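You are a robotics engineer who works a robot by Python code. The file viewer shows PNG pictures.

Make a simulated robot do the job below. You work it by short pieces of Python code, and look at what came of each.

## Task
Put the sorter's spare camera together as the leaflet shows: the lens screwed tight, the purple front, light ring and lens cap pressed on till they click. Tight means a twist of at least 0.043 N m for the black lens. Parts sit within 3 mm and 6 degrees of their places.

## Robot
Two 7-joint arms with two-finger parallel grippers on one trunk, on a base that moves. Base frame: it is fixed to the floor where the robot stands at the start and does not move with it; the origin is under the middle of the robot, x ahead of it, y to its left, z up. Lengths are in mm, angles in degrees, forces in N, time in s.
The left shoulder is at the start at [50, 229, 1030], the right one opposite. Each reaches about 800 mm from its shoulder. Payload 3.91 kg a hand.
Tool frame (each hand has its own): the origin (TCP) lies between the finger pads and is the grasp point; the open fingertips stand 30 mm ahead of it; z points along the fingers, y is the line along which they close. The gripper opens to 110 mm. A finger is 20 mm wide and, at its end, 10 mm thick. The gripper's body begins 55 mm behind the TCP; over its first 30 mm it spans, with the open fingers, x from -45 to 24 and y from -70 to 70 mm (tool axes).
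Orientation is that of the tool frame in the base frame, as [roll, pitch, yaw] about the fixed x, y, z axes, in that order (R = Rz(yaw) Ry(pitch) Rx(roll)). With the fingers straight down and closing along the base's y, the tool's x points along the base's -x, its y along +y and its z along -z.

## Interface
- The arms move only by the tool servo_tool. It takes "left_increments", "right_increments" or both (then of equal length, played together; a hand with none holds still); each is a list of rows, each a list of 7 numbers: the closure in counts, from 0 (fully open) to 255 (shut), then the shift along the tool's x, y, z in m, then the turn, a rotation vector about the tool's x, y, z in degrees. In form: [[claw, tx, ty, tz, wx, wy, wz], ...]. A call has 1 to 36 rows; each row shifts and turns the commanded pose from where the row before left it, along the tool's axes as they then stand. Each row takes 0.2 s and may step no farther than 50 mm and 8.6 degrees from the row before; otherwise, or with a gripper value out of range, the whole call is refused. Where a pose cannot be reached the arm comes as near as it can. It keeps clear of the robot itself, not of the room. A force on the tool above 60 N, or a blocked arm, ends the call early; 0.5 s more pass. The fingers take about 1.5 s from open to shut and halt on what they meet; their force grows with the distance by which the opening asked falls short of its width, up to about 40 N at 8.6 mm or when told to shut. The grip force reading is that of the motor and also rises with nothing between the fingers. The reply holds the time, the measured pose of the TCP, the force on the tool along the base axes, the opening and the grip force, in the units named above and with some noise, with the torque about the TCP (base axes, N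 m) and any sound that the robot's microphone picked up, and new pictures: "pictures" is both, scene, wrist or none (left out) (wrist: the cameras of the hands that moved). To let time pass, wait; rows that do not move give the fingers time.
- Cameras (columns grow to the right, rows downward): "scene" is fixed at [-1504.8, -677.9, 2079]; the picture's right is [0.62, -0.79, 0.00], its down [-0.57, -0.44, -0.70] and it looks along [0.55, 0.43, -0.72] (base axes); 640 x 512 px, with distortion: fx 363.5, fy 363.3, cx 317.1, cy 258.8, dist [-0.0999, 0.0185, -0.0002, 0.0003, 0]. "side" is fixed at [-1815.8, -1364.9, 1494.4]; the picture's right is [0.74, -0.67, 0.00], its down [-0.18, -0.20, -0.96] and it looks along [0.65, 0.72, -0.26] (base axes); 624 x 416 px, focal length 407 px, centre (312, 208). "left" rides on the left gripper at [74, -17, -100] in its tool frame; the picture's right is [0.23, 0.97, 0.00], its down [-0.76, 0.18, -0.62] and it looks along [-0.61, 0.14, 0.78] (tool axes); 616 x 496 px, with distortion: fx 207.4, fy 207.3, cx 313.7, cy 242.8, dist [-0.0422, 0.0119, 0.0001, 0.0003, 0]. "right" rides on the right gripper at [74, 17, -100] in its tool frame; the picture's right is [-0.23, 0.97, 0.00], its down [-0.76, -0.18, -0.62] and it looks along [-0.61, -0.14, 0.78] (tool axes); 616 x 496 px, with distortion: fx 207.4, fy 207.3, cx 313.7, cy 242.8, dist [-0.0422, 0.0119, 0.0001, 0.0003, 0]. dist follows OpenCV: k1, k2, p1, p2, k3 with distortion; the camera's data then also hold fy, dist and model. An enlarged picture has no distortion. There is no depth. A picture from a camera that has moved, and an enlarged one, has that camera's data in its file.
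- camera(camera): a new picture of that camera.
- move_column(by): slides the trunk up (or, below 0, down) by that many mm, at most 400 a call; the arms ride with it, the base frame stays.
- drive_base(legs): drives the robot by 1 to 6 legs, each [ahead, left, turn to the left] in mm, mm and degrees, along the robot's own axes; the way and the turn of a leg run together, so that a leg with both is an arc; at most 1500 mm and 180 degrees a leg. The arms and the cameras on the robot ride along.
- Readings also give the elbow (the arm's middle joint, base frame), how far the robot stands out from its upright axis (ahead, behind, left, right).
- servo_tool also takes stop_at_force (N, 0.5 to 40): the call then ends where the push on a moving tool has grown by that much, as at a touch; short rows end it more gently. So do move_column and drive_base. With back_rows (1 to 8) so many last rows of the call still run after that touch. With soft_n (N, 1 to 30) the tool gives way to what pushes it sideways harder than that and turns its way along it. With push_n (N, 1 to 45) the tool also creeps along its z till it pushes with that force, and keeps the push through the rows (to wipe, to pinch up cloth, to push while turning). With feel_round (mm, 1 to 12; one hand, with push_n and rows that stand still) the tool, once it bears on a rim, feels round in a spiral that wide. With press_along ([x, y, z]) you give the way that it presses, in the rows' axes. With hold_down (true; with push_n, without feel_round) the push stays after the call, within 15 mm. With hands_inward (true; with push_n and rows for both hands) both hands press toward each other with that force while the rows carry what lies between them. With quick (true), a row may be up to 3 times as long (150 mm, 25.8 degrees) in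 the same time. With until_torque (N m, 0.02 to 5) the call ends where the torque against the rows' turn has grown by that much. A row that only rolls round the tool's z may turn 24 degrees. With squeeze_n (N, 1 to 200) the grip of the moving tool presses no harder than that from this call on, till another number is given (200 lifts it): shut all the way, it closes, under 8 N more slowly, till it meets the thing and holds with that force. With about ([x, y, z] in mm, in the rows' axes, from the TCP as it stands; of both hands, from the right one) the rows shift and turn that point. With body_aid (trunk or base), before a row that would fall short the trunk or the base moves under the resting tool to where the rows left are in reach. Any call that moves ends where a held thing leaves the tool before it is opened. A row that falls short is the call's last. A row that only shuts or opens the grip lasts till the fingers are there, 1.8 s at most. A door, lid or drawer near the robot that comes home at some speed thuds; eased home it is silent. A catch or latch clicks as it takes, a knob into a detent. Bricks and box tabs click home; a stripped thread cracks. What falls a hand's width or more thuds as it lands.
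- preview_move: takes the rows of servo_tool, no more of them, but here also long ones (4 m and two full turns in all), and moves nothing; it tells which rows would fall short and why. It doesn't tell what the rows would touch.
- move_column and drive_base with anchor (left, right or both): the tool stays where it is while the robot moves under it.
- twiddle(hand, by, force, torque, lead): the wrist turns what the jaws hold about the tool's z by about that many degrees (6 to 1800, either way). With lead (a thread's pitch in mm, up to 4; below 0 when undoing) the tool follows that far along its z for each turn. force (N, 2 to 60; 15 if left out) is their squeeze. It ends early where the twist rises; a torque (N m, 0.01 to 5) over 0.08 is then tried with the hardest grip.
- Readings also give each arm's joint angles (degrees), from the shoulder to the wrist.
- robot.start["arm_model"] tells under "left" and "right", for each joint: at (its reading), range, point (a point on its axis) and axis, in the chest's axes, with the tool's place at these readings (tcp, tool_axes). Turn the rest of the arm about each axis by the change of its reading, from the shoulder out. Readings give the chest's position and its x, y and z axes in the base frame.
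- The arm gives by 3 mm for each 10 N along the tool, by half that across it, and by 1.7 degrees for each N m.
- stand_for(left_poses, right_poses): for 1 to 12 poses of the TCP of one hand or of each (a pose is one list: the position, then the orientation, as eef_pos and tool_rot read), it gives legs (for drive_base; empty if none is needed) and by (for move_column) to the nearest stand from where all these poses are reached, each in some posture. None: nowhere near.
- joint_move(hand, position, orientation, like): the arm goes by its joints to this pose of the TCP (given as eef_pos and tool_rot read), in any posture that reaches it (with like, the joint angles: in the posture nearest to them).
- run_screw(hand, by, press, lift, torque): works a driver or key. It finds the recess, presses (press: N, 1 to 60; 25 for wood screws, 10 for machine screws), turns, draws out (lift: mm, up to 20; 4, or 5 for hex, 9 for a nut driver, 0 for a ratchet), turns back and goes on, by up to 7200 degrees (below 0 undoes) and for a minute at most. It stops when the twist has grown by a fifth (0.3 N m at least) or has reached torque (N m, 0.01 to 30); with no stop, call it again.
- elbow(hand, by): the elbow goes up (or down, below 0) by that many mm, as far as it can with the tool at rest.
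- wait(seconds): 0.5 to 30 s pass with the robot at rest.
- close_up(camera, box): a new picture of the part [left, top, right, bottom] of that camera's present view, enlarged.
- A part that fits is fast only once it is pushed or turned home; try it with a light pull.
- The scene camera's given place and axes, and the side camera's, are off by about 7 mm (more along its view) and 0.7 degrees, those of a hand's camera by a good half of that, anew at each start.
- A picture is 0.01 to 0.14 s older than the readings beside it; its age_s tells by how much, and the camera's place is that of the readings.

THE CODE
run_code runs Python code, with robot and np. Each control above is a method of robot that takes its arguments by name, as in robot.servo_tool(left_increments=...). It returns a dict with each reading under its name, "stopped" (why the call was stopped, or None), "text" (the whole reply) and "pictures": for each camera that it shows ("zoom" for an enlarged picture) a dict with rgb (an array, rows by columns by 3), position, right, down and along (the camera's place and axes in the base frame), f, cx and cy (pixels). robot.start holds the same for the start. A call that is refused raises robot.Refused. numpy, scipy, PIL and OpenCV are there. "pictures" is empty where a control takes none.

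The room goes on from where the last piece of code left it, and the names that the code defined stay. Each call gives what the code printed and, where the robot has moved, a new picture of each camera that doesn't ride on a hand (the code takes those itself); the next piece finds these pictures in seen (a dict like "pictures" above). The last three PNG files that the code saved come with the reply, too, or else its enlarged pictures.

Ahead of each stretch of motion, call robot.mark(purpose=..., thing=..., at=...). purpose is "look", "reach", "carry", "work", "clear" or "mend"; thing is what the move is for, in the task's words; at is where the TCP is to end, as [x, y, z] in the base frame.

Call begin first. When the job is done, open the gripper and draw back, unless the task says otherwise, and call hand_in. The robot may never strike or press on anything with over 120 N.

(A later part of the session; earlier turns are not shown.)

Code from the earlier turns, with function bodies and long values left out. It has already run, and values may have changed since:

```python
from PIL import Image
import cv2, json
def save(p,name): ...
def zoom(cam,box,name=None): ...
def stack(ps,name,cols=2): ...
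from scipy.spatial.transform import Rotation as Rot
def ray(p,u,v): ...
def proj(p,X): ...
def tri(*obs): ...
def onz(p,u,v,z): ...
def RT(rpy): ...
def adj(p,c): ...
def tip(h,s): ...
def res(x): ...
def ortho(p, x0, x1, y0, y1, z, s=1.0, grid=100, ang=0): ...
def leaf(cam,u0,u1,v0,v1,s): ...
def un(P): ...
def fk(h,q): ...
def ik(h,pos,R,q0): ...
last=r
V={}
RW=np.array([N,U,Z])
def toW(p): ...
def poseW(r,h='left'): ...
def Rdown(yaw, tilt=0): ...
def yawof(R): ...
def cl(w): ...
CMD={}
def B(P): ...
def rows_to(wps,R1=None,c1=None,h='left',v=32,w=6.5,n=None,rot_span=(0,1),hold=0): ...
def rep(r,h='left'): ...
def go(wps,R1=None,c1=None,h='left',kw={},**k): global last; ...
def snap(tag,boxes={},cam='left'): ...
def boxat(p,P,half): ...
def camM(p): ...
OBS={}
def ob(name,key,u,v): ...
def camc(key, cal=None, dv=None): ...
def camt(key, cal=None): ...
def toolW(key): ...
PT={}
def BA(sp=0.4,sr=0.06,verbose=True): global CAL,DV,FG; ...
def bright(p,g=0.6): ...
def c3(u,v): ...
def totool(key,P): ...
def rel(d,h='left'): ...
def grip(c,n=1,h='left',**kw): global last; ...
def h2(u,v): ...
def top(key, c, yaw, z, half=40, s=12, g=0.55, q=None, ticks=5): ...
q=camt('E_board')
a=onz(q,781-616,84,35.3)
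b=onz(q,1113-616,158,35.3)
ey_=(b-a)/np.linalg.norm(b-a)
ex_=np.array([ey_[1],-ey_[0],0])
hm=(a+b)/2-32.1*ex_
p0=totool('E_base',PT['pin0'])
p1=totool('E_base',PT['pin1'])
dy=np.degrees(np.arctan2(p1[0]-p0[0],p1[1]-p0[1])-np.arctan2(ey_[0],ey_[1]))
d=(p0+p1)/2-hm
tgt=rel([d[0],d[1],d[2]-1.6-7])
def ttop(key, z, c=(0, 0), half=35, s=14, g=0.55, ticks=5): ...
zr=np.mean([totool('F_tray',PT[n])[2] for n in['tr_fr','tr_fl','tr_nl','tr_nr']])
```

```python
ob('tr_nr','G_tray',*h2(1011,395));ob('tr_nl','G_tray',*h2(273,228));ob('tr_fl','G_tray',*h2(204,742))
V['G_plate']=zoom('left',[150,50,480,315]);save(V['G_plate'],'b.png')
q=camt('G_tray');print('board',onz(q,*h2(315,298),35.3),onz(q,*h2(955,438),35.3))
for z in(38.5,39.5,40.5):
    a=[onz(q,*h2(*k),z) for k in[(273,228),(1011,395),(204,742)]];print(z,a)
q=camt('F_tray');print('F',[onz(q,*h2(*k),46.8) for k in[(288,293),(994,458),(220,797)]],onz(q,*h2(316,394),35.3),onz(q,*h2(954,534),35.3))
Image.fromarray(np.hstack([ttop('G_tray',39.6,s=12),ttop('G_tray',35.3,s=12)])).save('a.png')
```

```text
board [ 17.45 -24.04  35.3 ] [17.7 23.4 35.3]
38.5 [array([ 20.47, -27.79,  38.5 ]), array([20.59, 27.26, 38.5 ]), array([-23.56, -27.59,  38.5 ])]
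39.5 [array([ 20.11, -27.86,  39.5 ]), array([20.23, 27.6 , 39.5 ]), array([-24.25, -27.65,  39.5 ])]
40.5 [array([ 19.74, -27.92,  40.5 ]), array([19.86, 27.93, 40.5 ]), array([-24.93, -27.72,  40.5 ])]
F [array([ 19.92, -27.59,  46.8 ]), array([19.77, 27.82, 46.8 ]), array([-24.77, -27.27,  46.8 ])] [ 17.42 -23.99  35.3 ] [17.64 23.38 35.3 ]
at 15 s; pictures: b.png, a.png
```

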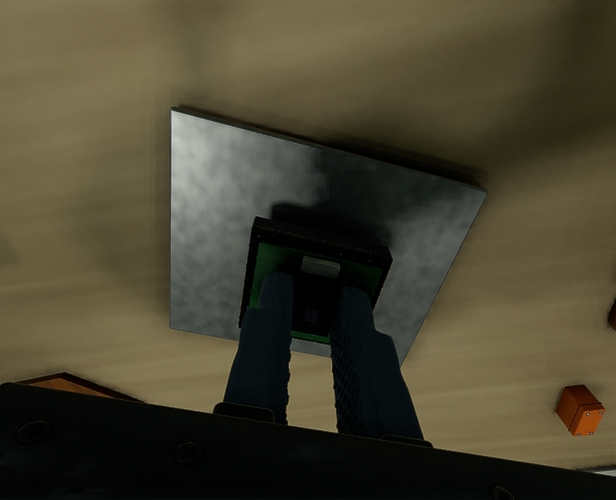

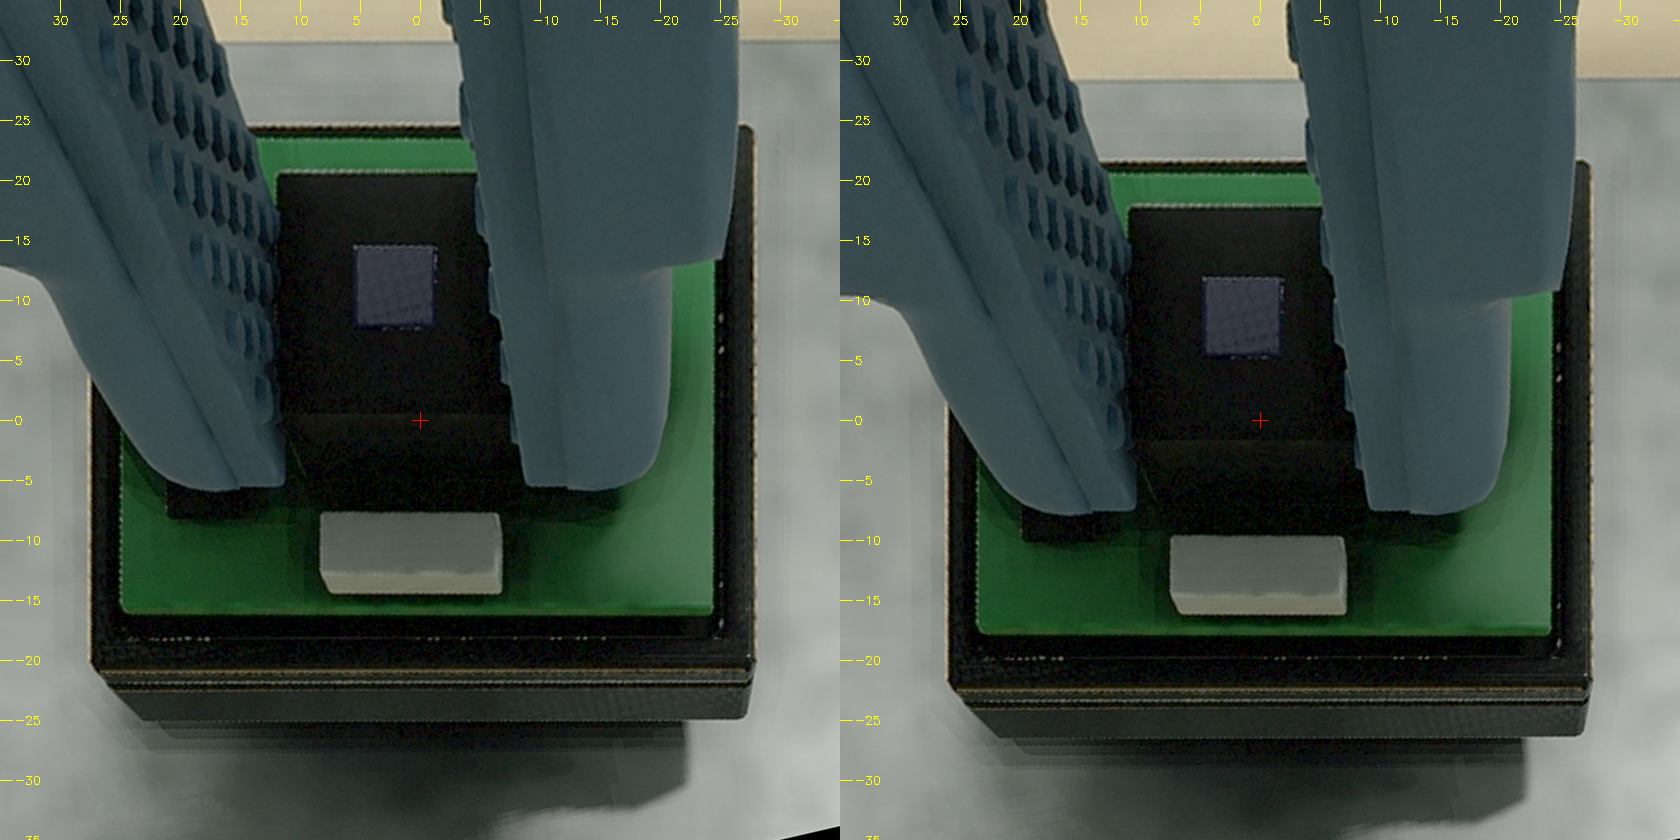

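```python
go([rel([-0.4,0.15,1.0]),rel([-0.4,0.15,12])],n=9,kw=dict(stop_at_force=6))
p=snap('H');V['H_tray']=zoom('left',[255,145,385,250])
Image.fromarray(cv2.resize(bright(V['H_tray'])['rgb'],None,fx=2,fy=2,interpolation=cv2.INTER_CUBIC)).save('a.png')
```

```text
t=17.5 left pos [766.37 387.65 867.9 ] yaw -19.70 lean [ 0.06 -0.13] F [ 0.42  0.15 -0.3 ] T [-0.03 -0.    0.01] w 17.0 gf 19.4 stop stopped in row 8 (left hand): the force on the tool changed by as much as was asked; the commanded pose now lies on the row's line, as far along as the tool got
    ["left joints allow a turn about the tool's z of: [40.0, -320.0]", "stopped in row 8 (left hand): the force on the tool changed by as much as was asked; the commanded pose now lies on the row's line, as far along as the tool got"]
at 17 s; pictures: scene, side, a.png
```

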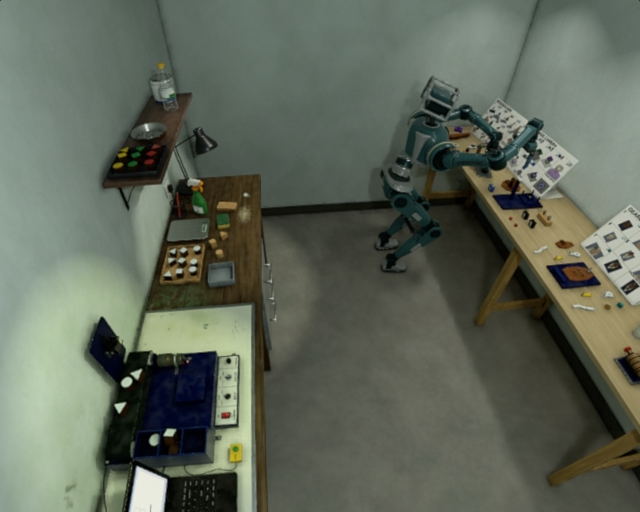

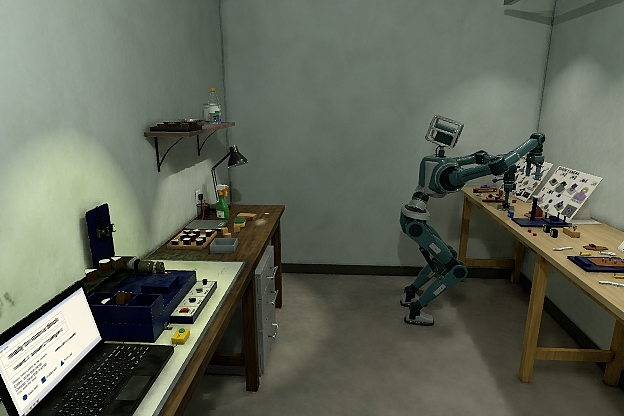

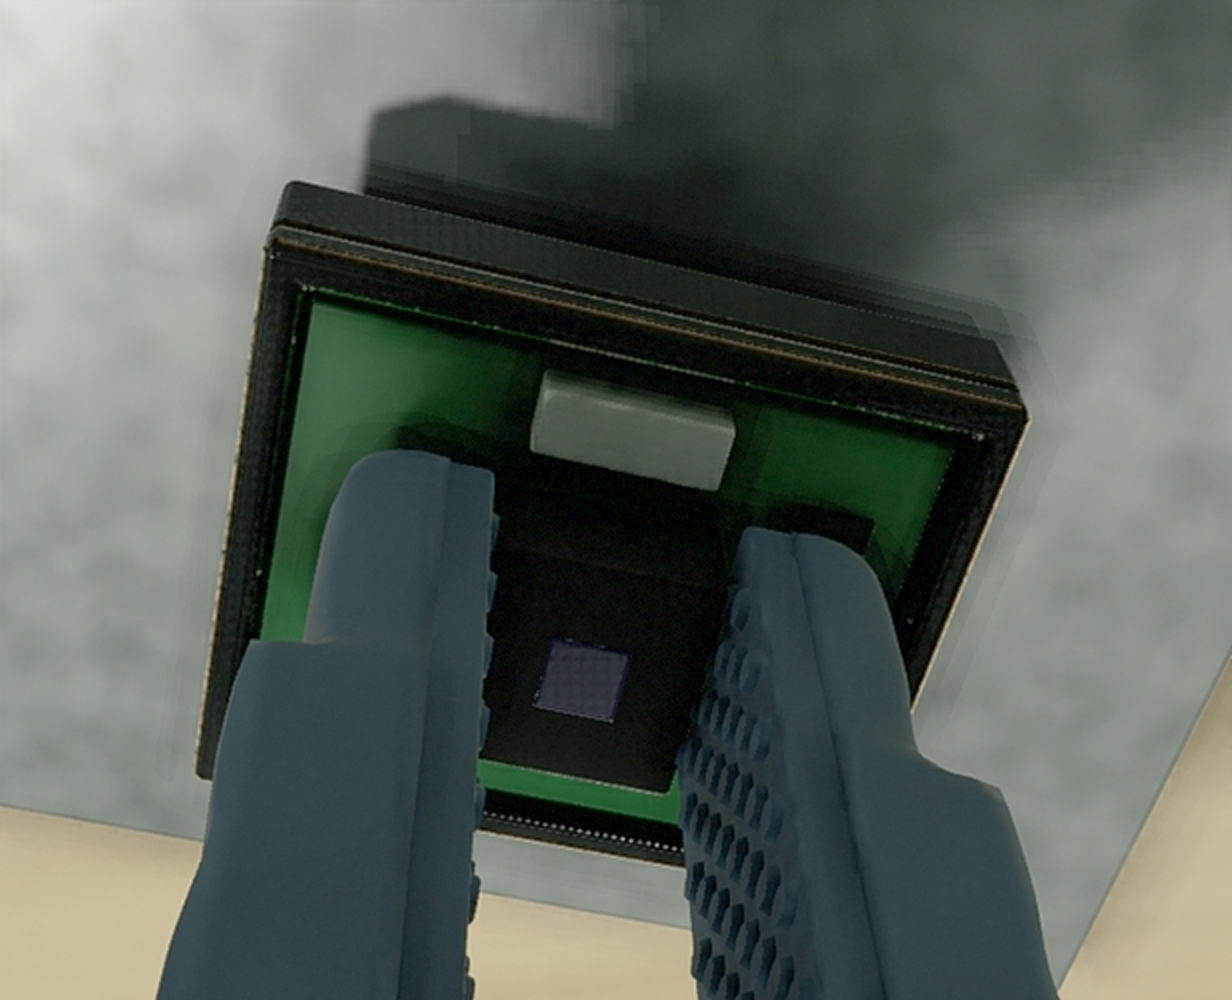

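```python
r=go([rel([0,0,1.8])],n=1,hold=3);print(r.get('left_mean force'))
q=camt('H_tray')
for z in(32.5,33.5,34.5):
    a=[onz(q,*h2(*k),z) for k in[(264,249),(1029,418),(196,774)]];print(z,a)
```

```text
t=18.3 left pos [766.44 387.72 867.9 ] yaw -19.70 lean [ 0.06 -0.13] F [-0.66  0.76  4.3 ] T [0.05 0.04 0.02] w 17.0 gf 19.5 stop None
    ["left joints allow a turn about the tool's z of: [40.0, -320.0]"]
[0.33, 0.11, 4.37]
32.5 [array([ 21.11, -27.8 ,  32.5 ]), array([21.44, 27.14, 32.5 ]), array([-22.7 , -27.48,  32.5 ])]
33.5 [array([ 20.74, -27.87,  33.5 ]), array([21.06, 27.49, 33.5 ]), array([-23.41, -27.55,  33.5 ])]
34.5 [array([ 20.36, -27.94,  34.5 ]), array([20.69, 27.84, 34.5 ]), array([-24.12, -27.62,  34.5 ])]
at 18 s; pictures: scene, side
```

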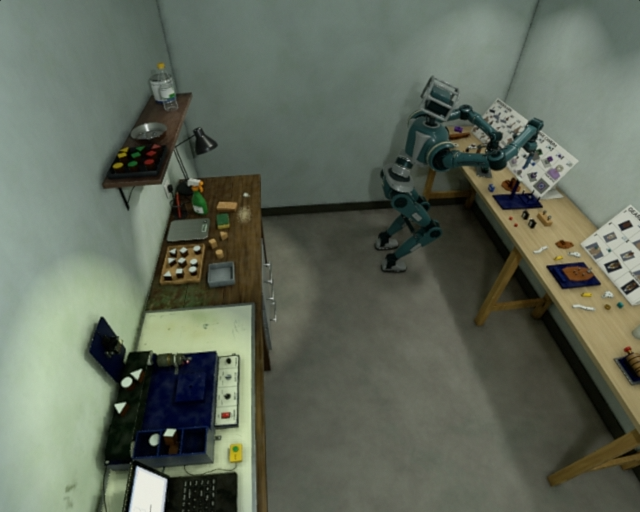

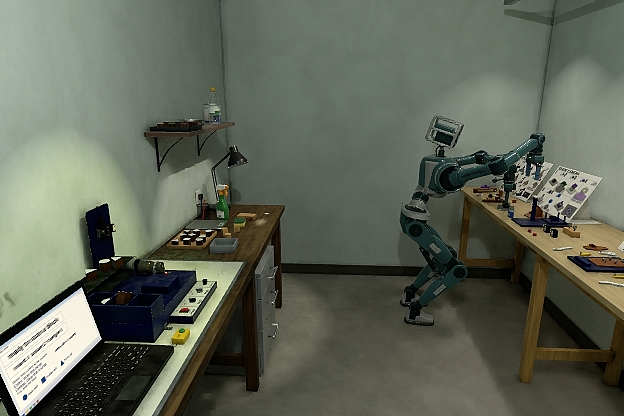

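```python
robot.mark(purpose='clear',thing='green camera board',at=B([775,420,935]))
grip(cl(27),1)
t=CMD['left'][0]
go([t+[0,0,22],[775,425,935]],Rdown(-12),cl(78),rot_span=(0.4,1))
p=snap('I');V['I_tray']=zoom('left',boxat(p,[768,388,832],58));V['I_plate']=zoom('left',boxat(p,[768,388,808],120))
Image.fromarray(cv2.resize(bright(V['I_tray'])['rgb'],None,fx=2,fy=2,interpolation=cv2.INTER_CUBIC)).save('a.png')
q=camc('A_wall');print('table end',np.array([onz(q,u,v,799.5) for u,v in[(567,254),(358,460)]]))
print('baseboard',np.array([onz(q,u,v,0) for u,v in[(282,175),(360,0)]]),np.array([onz(q,u,v,80) for u,v in[(300,178),(386,0)]]))
q=camc('A_pur');print('pur',np.array([onz(q,u-616,v-500,820) for u,v in[(957,718),(994,795),(829,882),(785,811)]]))
t,R,c=CMD['left'];R1=Rdown(59.6)
print(robot.preview_move(left_increments=[[c]+list(R.T@(np.array([826,987,836])-t)/1000)+list(np.degrees(Rot.from_matrix(R.T@R1).as_rotvec()))])['text'])
```

```text
t=19.7 left pos [766.37 387.65 867.9 ] yaw -19.70 lean [ 0.06 -0.13] F [ 0.38 -0.91  0.4 ] T [-0.04  0.01  0.03] w 27.2 gf 0.0 stop None
    ["left joints allow a turn about the tool's z of: [40.0, -320.0]"]
t=21.0 left pos [776.37 425.17 934.9 ] yaw -12.10 lean [-0.1   0.02] F [0.21 0.22 0.1 ] T [0.   0.   0.01] w 77.7 gf 0.0 stop None
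    ["left joints allow a turn about the tool's z of: [50.0, -320.0]"]
table end [[ 635.08 1053.98  799.5 ]
 [1000.54 1067.37  799.5 ]]
baseboard [[ 609.86 1062.69    0.  ]
 [ 261.55 1047.59    0.  ]] [[ 607.95 1078.18   80.  ]
 [ 274.7  1066.64   80.  ]]
pur [[ 785.14  980.93  820.  ]
 [ 811.69 1025.    820.  ]
 [ 864.37  994.41  820.  ]
 [ 836.97  948.84  820.  ]]
every row is in reach
at 21 s; pictures: scene, side, a.png
```

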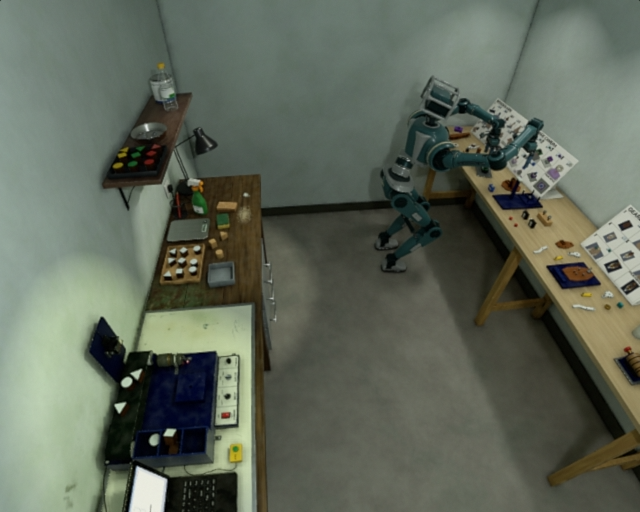

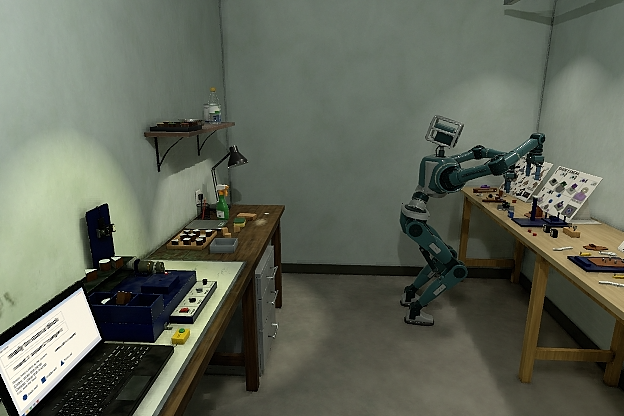

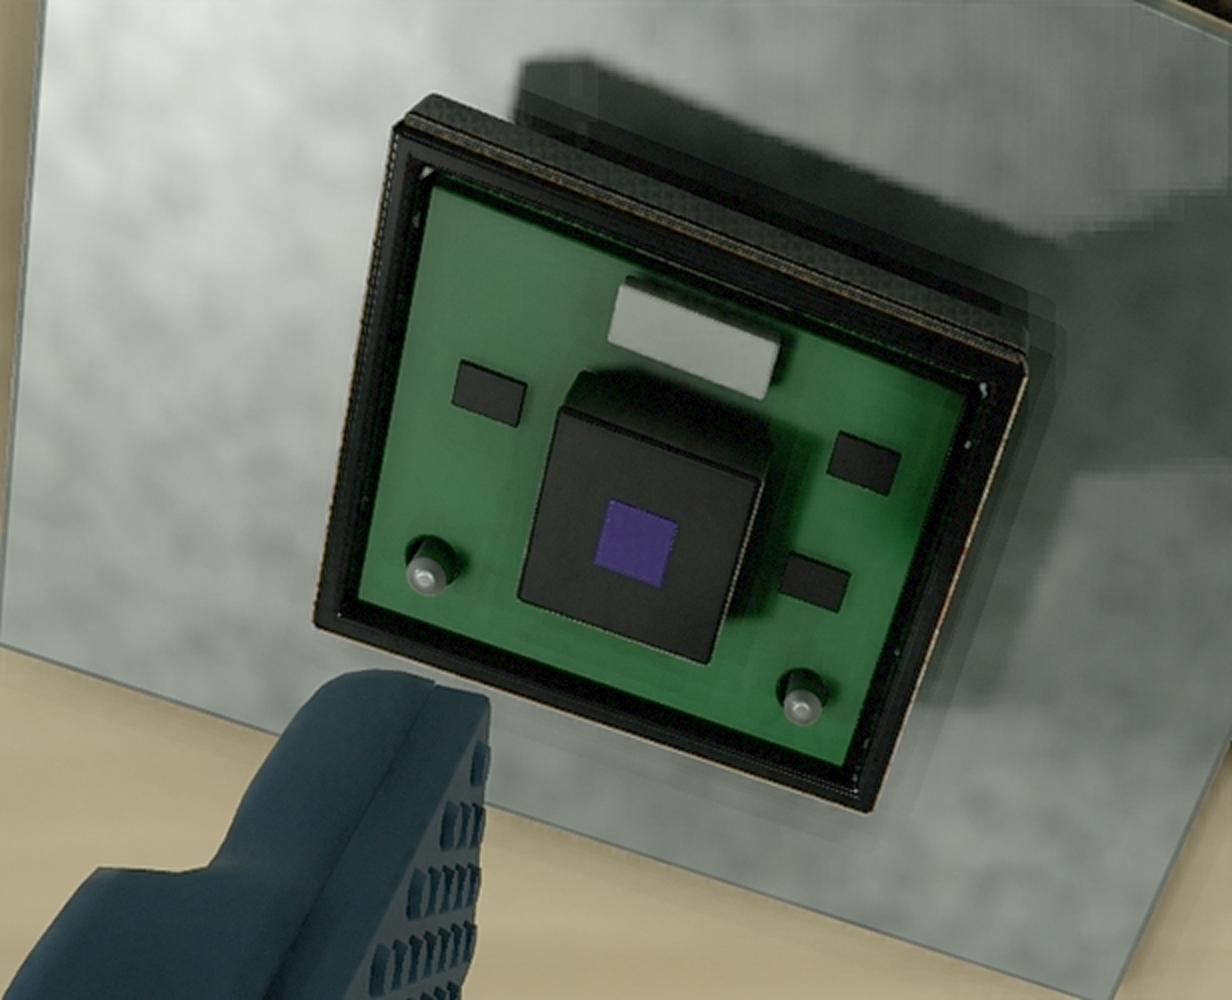

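```python
ob('pin0','I_tray',*h2(427,577));ob('pin1','I_tray',*h2(802,706));ob('tr_fl','I_tray',*h2(314,624));ob('tr_fr','I_tray',*h2(872,812));ob('tr_nl','I_tray',*h2(394,128));ob('tr_nr','I_tray',*h2(1029,370))
robot.mark(purpose='reach',thing='purple front',at=B([826,987,836]))
go([[780,520,955],[785,760,965],[800,925,940]],Rdown(59.6),cl(80),v=42)
print(RW@np.array(last['left_elbow']),last['left_joint angles'])
p=snap('J');save(p,'a.png')
V['J_pur']=zoom('left',boxat(p,[826,987,820],65));Image.fromarray(cv2.resize(bright(V['J_pur'],.8)['rgb'],None,fx=2,fy=2,interpolation=cv2.INTER_CUBIC)).save('b.png')
stack([zoom('scene',[440,80,520,144]),zoom('side',[455,115,545,195])],'c.png')
```

```text
t=24.7 left pos [802.07 926.58 938.8 ] yaw 59.40 lean [-0.12  0.19] F [-0.62 -0.37  0.7 ] T [ 0.04 -0.02  0.02] w 80.1 gf 0.0 stop None
    ["left joints allow a turn about the tool's z of: [50.0, -290.0]"]
[ 505.93  928.8  1082.3 ] [114.0, 64.7, -106.5, 69.5, -82.3, 98.7, -116.5]
at 25 s; pictures: scene, side, a.png, b.png, c.png
```

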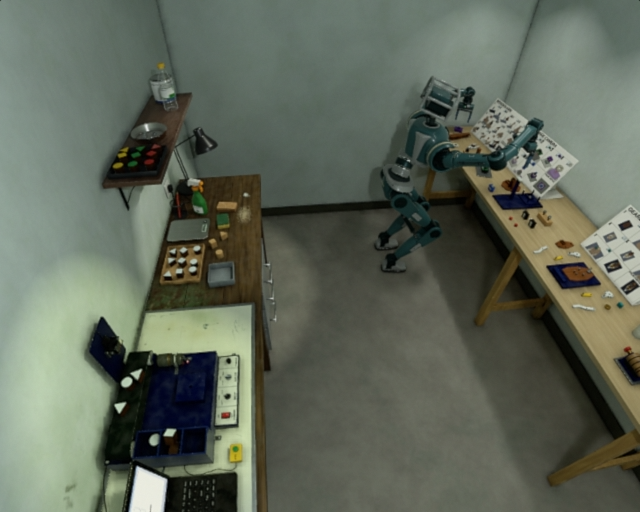

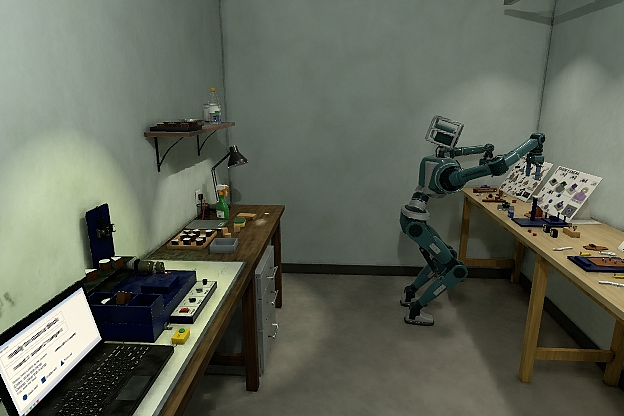

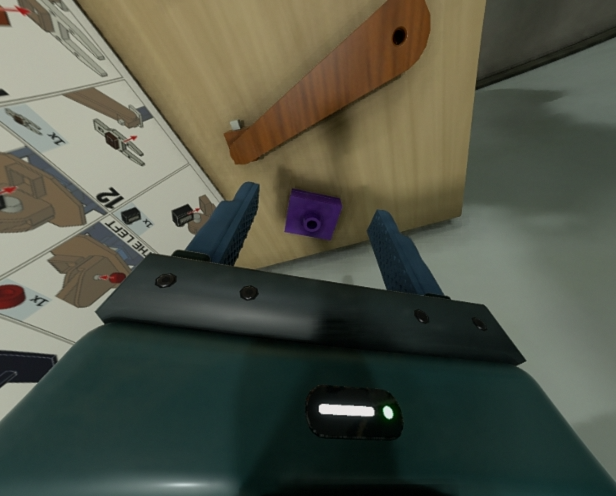

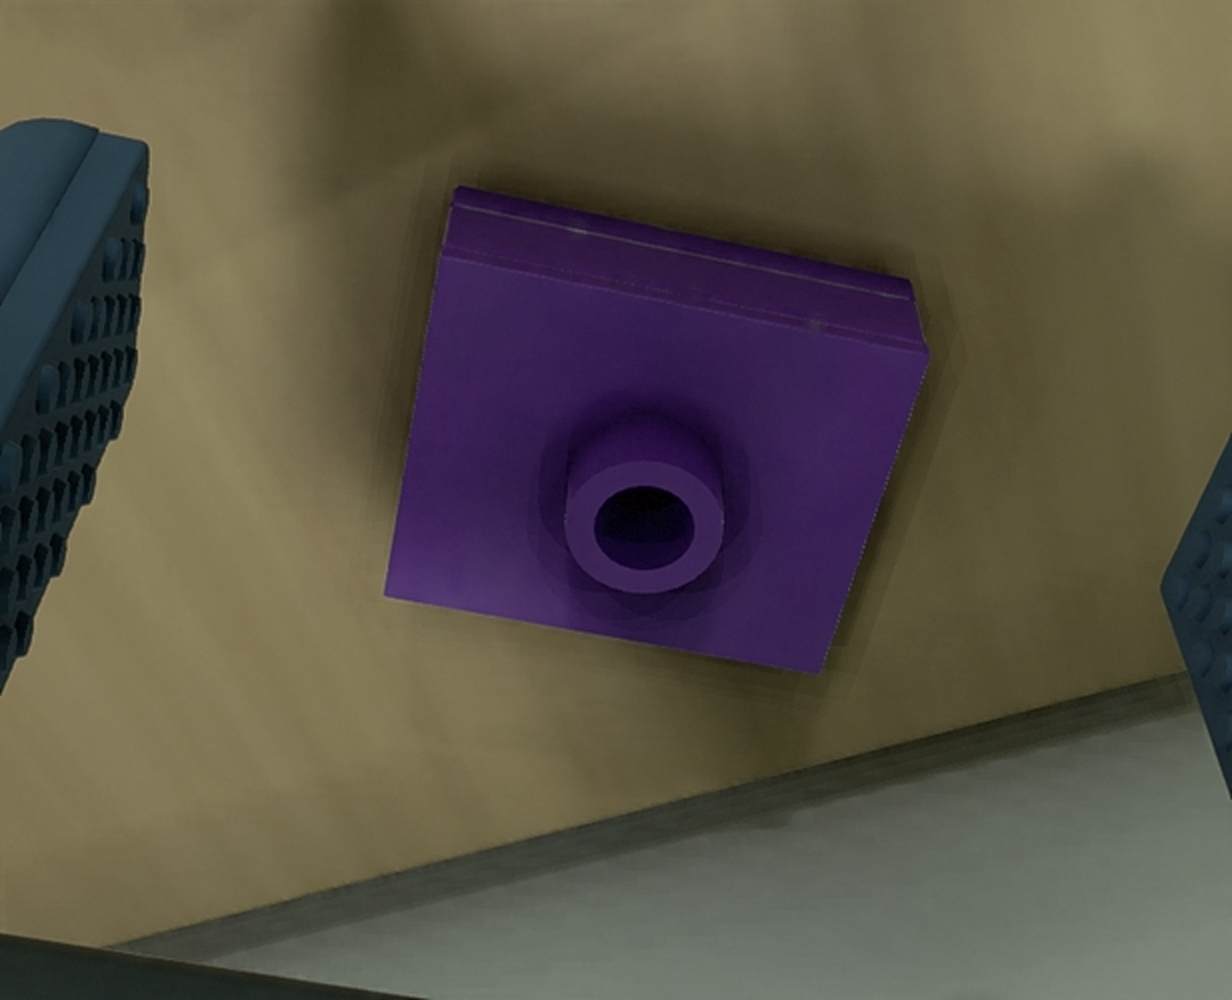

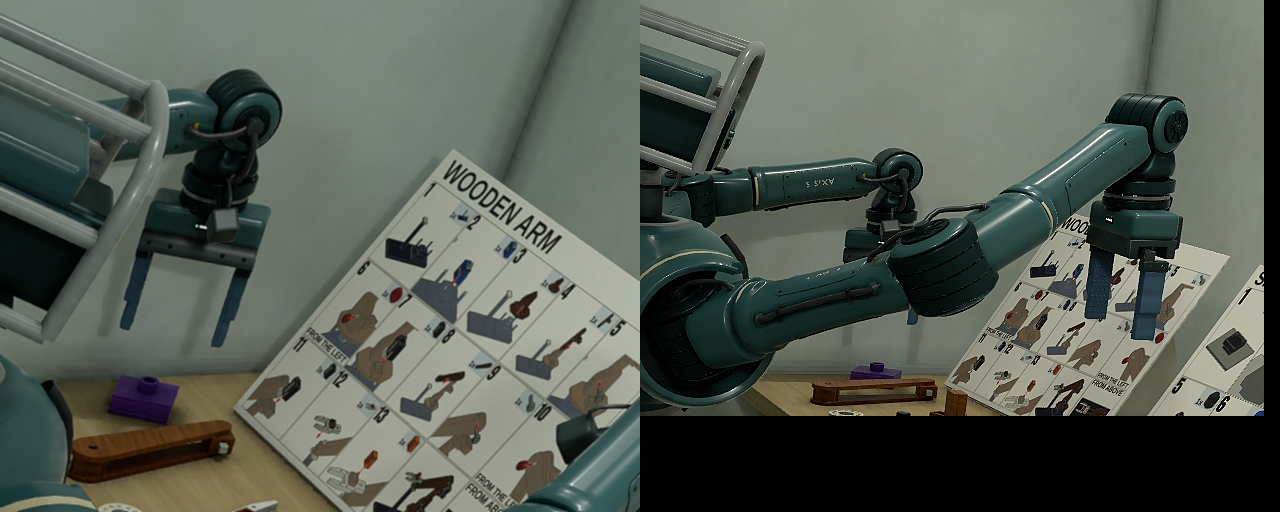

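```python
ob('ptube','J_pur',*h2(644,527));ob('p_c','J_pur',*h2(385,595));ob('p_b','J_pur',*h2(441,258))
ob('p_d','J_pur',*h2(820,674));ob('p_d','A_pur',994-616,295);ob('p_a','J_pur',*h2(929,355));ob('p_a','A_pur',959-616,722-500)
OBS['p_b']=[o for o in OBS['p_b'] if o[0]=='J_pur']+[('B_pur',936-616,270)]
V['J_wall']=zoom('left',[430,0,616,240],'a.png')
BA(sp=0.9,verbose=False)
for n in ['ptube','p_a','p_b','p_c','p_d','pin0','pin1','tr_fr','tr_fl','tr_nl','tr_nr']:print(n,PT[n],totool('J_pur',PT[n]))
q=camc('J_pur');print('end',onz(q,*h2(105,945),799.5),onz(q,*h2(1180,672),799.5))
q=camc('J_full');print('bb',onz(q,477,78,0),onz(q,616,34,0),onz(q,477,89,80),onz(q,616,41,80))
Image.fromarray(top('J_pur',PT['ptube'][:2],59.6,819.5,half=45,s=10,g=.8)).save('b.png')
```

```text
CAL [-3.64 -1.35  0.85  0.01 -0.15  0.11] sd [0.71 0.43 1.16 0.14 0.18 0.12] FG [ 9.83  1.1  29.96] fres [ 0.   0.2 -0.1 -0.7 -0.3 -0.3 -0.3  0.4  0.2 -0.4 -0.   0.2  0.3  0.5]
ptube [824.64 986.03 831.98] [-62.87   9.7  106.2 ]
p_a [785.24 977.54 824.29] [-35.48  39.24 114.05]
p_b [838.42 948.81 820.69] [-37.93 -21.17 117.49]
p_c [864.03 992.84 820.7 ] [-88.87 -20.72 117.33]
p_d [ 811.4  1024.33  820.29] [-89.08  40.61 117.89]
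pin0 [774.75 367.37 836.63] [ 494.59 -263.17  102.43]
pin1 [786.87 400.89 835.98] [ 459.59 -256.49  102.99]
tr_fr [798.87 406.81 833.26] [ 448.36 -263.79  105.67]
tr_fl [780.44 355.17 833.56] [ 502.17 -274.3   105.49]
tr_nl [738.94 369.58 832.49] [ 510.96 -231.26  106.69]
tr_nr [757.9  422.08 831.82] [ 456.14 -220.77  107.23]
end [ 947.26 1060.15  799.5 ] [ 760.9 1057.1  799.5]
bb [ 151.14 1039.84    0.  ] [-290.07 1064.03    0.  ] [ 194.47 1061.83   80.  ] [-218.23 1067.95   80.  ]
at 25 s; pictures: a.png, b.png
```

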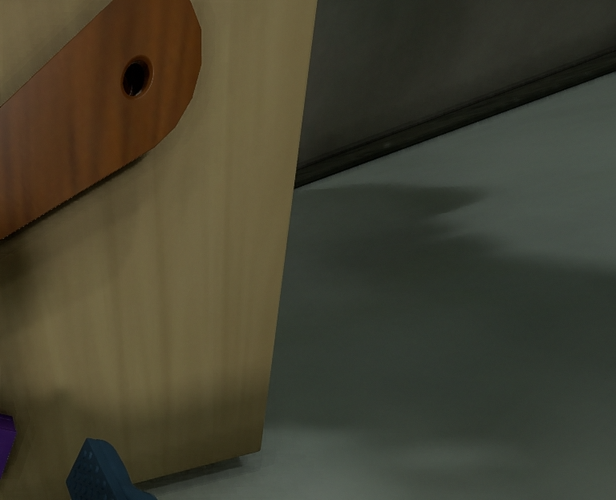

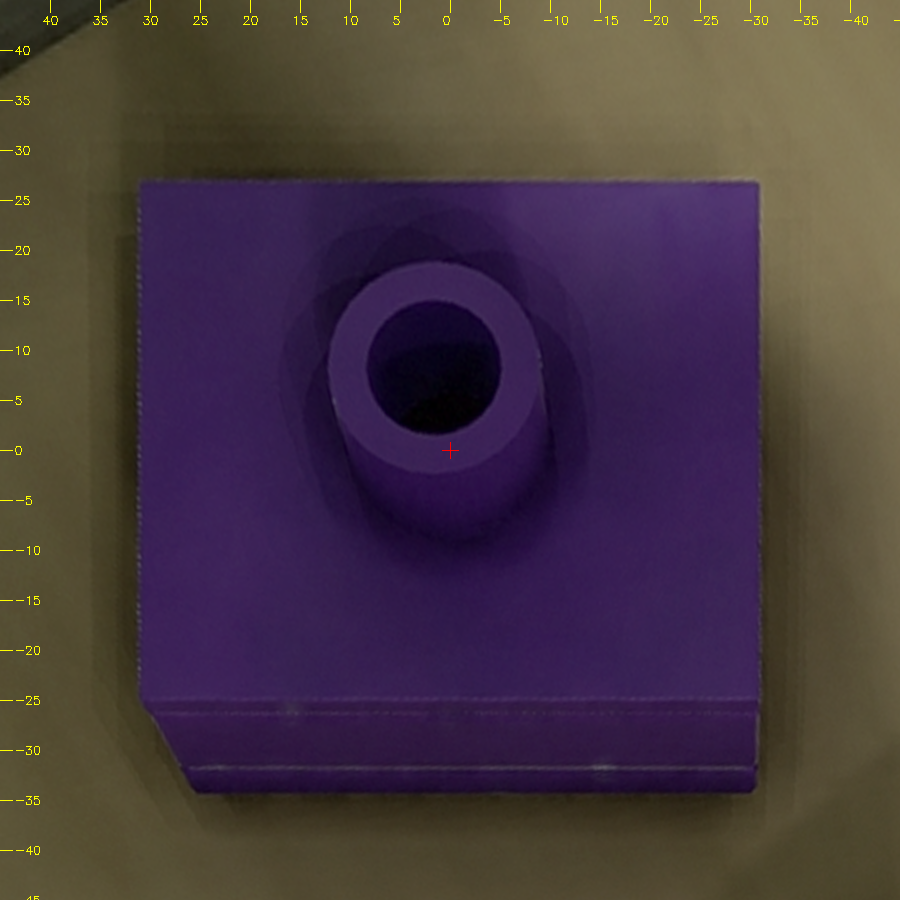

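```python
go([rel([-52,8,35]),rel([-63,9.7,68]),rel([-63,9.7,103.6])],Rdown(59.8),cl(76),v=22)
print(RW@np.array(last['left_elbow']))
grip(255,1,squeeze_n=38)
p=snap('K');V['K_pur']=zoom('left',[240,140,400,269]);Image.fromarray(cv2.resize(bright(V['K_pur'],.8)['rgb'],None,fx=2,fy=2,interpolation=cv2.INTER_CUBIC)).save('a.png')
Image.fromarray(ttop('K_pur',14,half=45,s=10,g=.8)).save('b.png')
```

```text
t=26.6 left pos [826.42 986.84 833.9 ] yaw 59.50 lean [-0.32 -0.16] F [ 0.72 -0.54  0.5 ] T [0.01 0.03 0.01] w 76.1 gf 0.1 stop None
    ["left joints allow a turn about the tool's z of: [40.0, -300.0]"]
[ 536.98  917.89 1048.7 ]
t=27.7 left pos [826.28 986.83 834.1 ] yaw 59.50 lean [-0.32 -0.16] F [0.42 0.01 0.3 ] T [-0.01  0.01 -0.02] w 60.8 gf 39.8 stop None
    ["left joints allow a turn about the tool's z of: [40.0, -300.0]"]
at 28 s; pictures: scene, side, a.png, b.png
```

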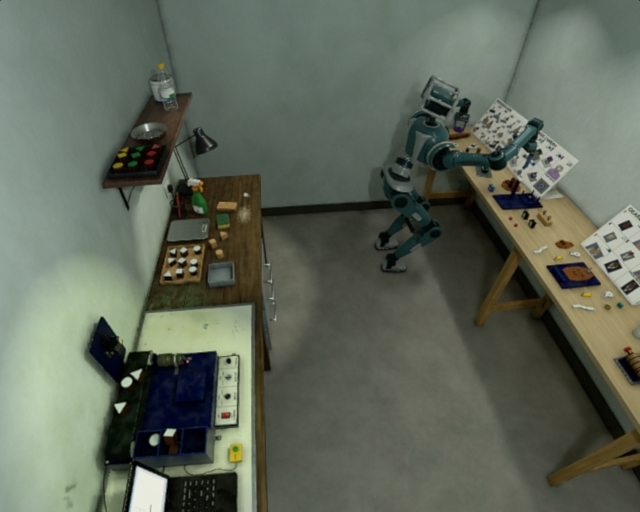

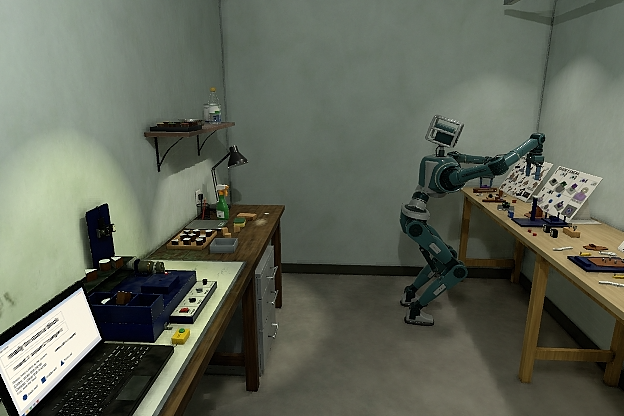

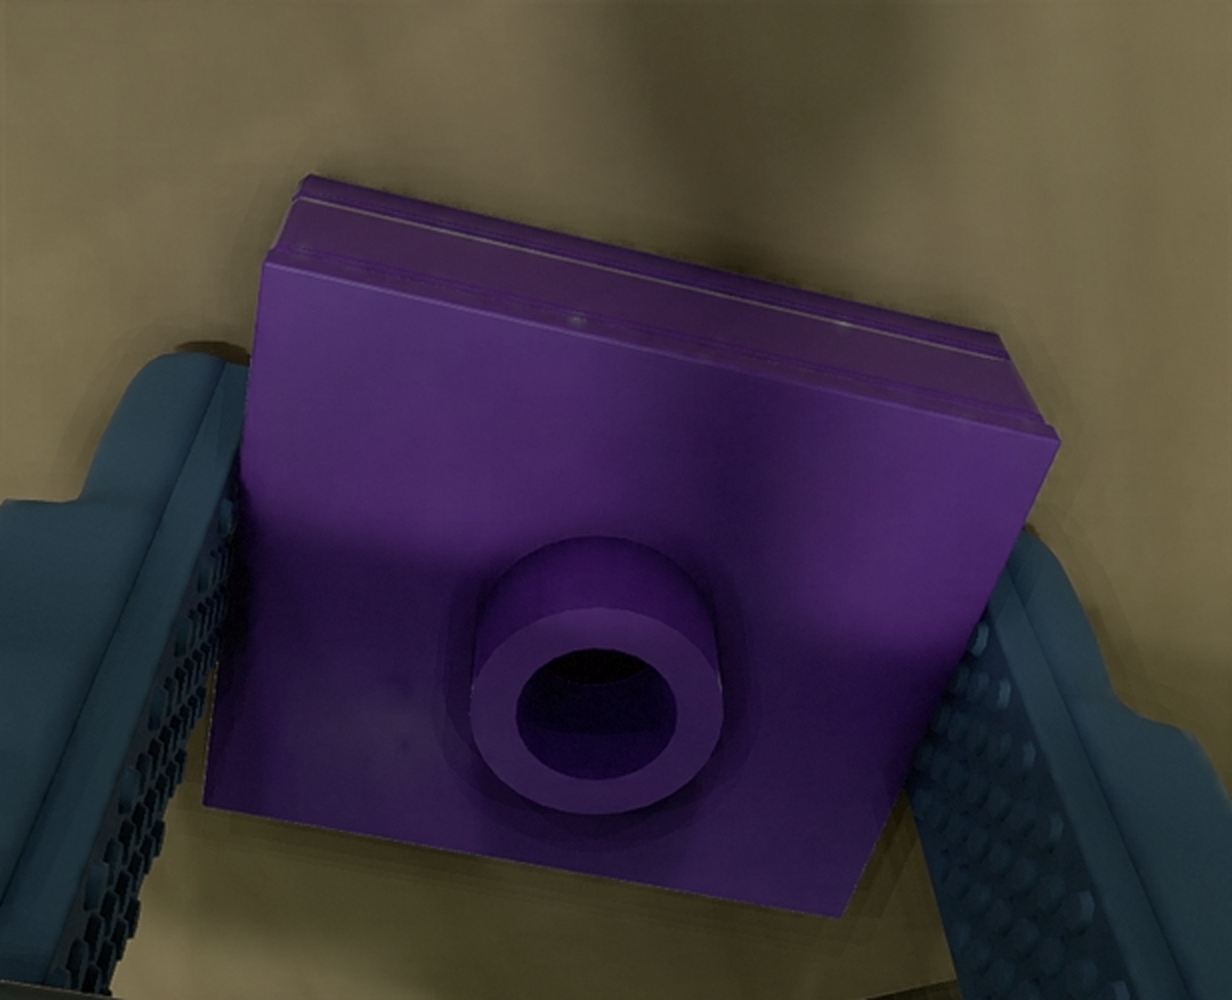

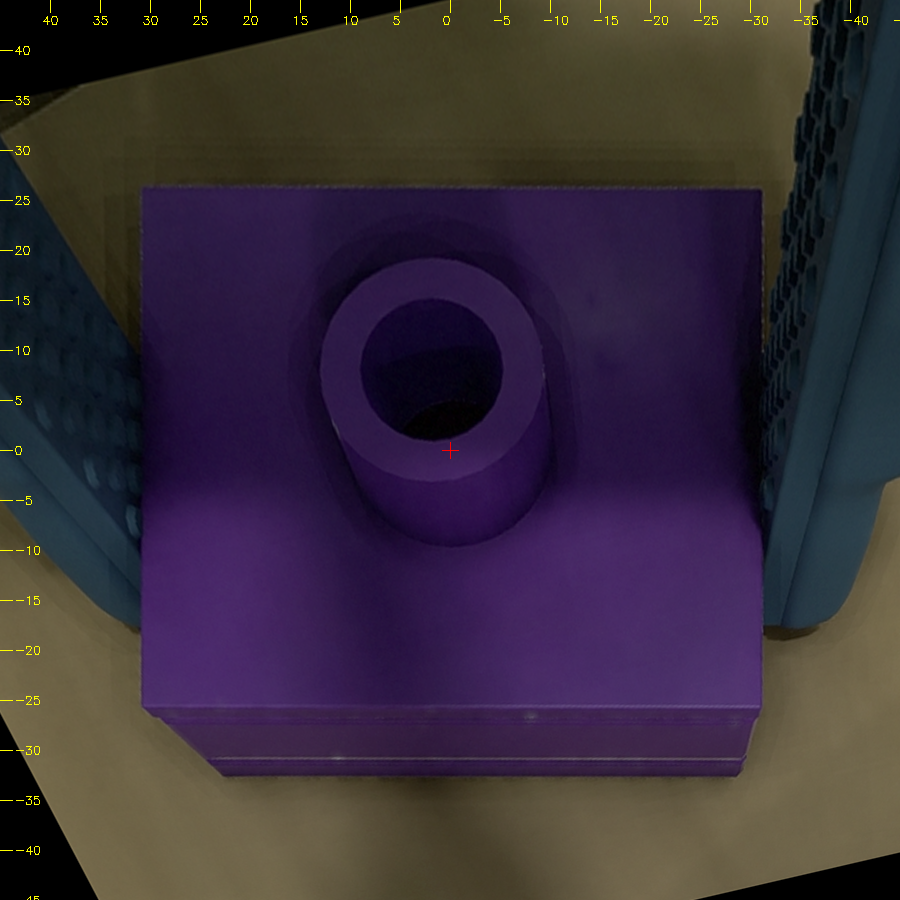

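```python
TC=np.mean([PT[n] for n in['tr_fr','tr_fl','tr_nl','tr_nr']],axis=0);print(TC)
robot.mark(purpose='carry',thing='purple front',at=B([TC[0],TC[1],861]))
t=CMD['left'][0]
go([t+[0,-1,35],[812,920,930],[790,700,958],[776,520,952],[770,410,922],[TC[0]-0.3,TC[1]+0.3,890]],Rdown(-19.8),v=42,rot_span=(0.12,0.92))
p=snap('L');V['L_tray']=zoom('left',[240,125,400,254]);V['L_plate']=zoom('left',[160,50,480,308])
Image.fromarray(cv2.resize(bright(V['L_tray'])['rgb'],None,fx=2,fy=2,interpolation=cv2.INTER_CUBIC)).save('a.png');Image.fromarray(cv2.resize(V['L_plate']['rgb'],None,fx=2,fy=2,interpolation=cv2.INTER_CUBIC)).save('b.png')
```

```text
[769.04 388.41 832.78]
t=32.3 left pos [769.93 389.24 889.  ] yaw -20.00 lean [0.16 0.15] F [ 0.56  0.3  -0.1 ] T [-0.01 -0.01  0.01] w 60.8 gf 39.5 stop None
    ["left joints allow a turn about the tool's z of: [40.0, -330.0]"]
at 32 s; pictures: scene, side, a.png, b.png
```

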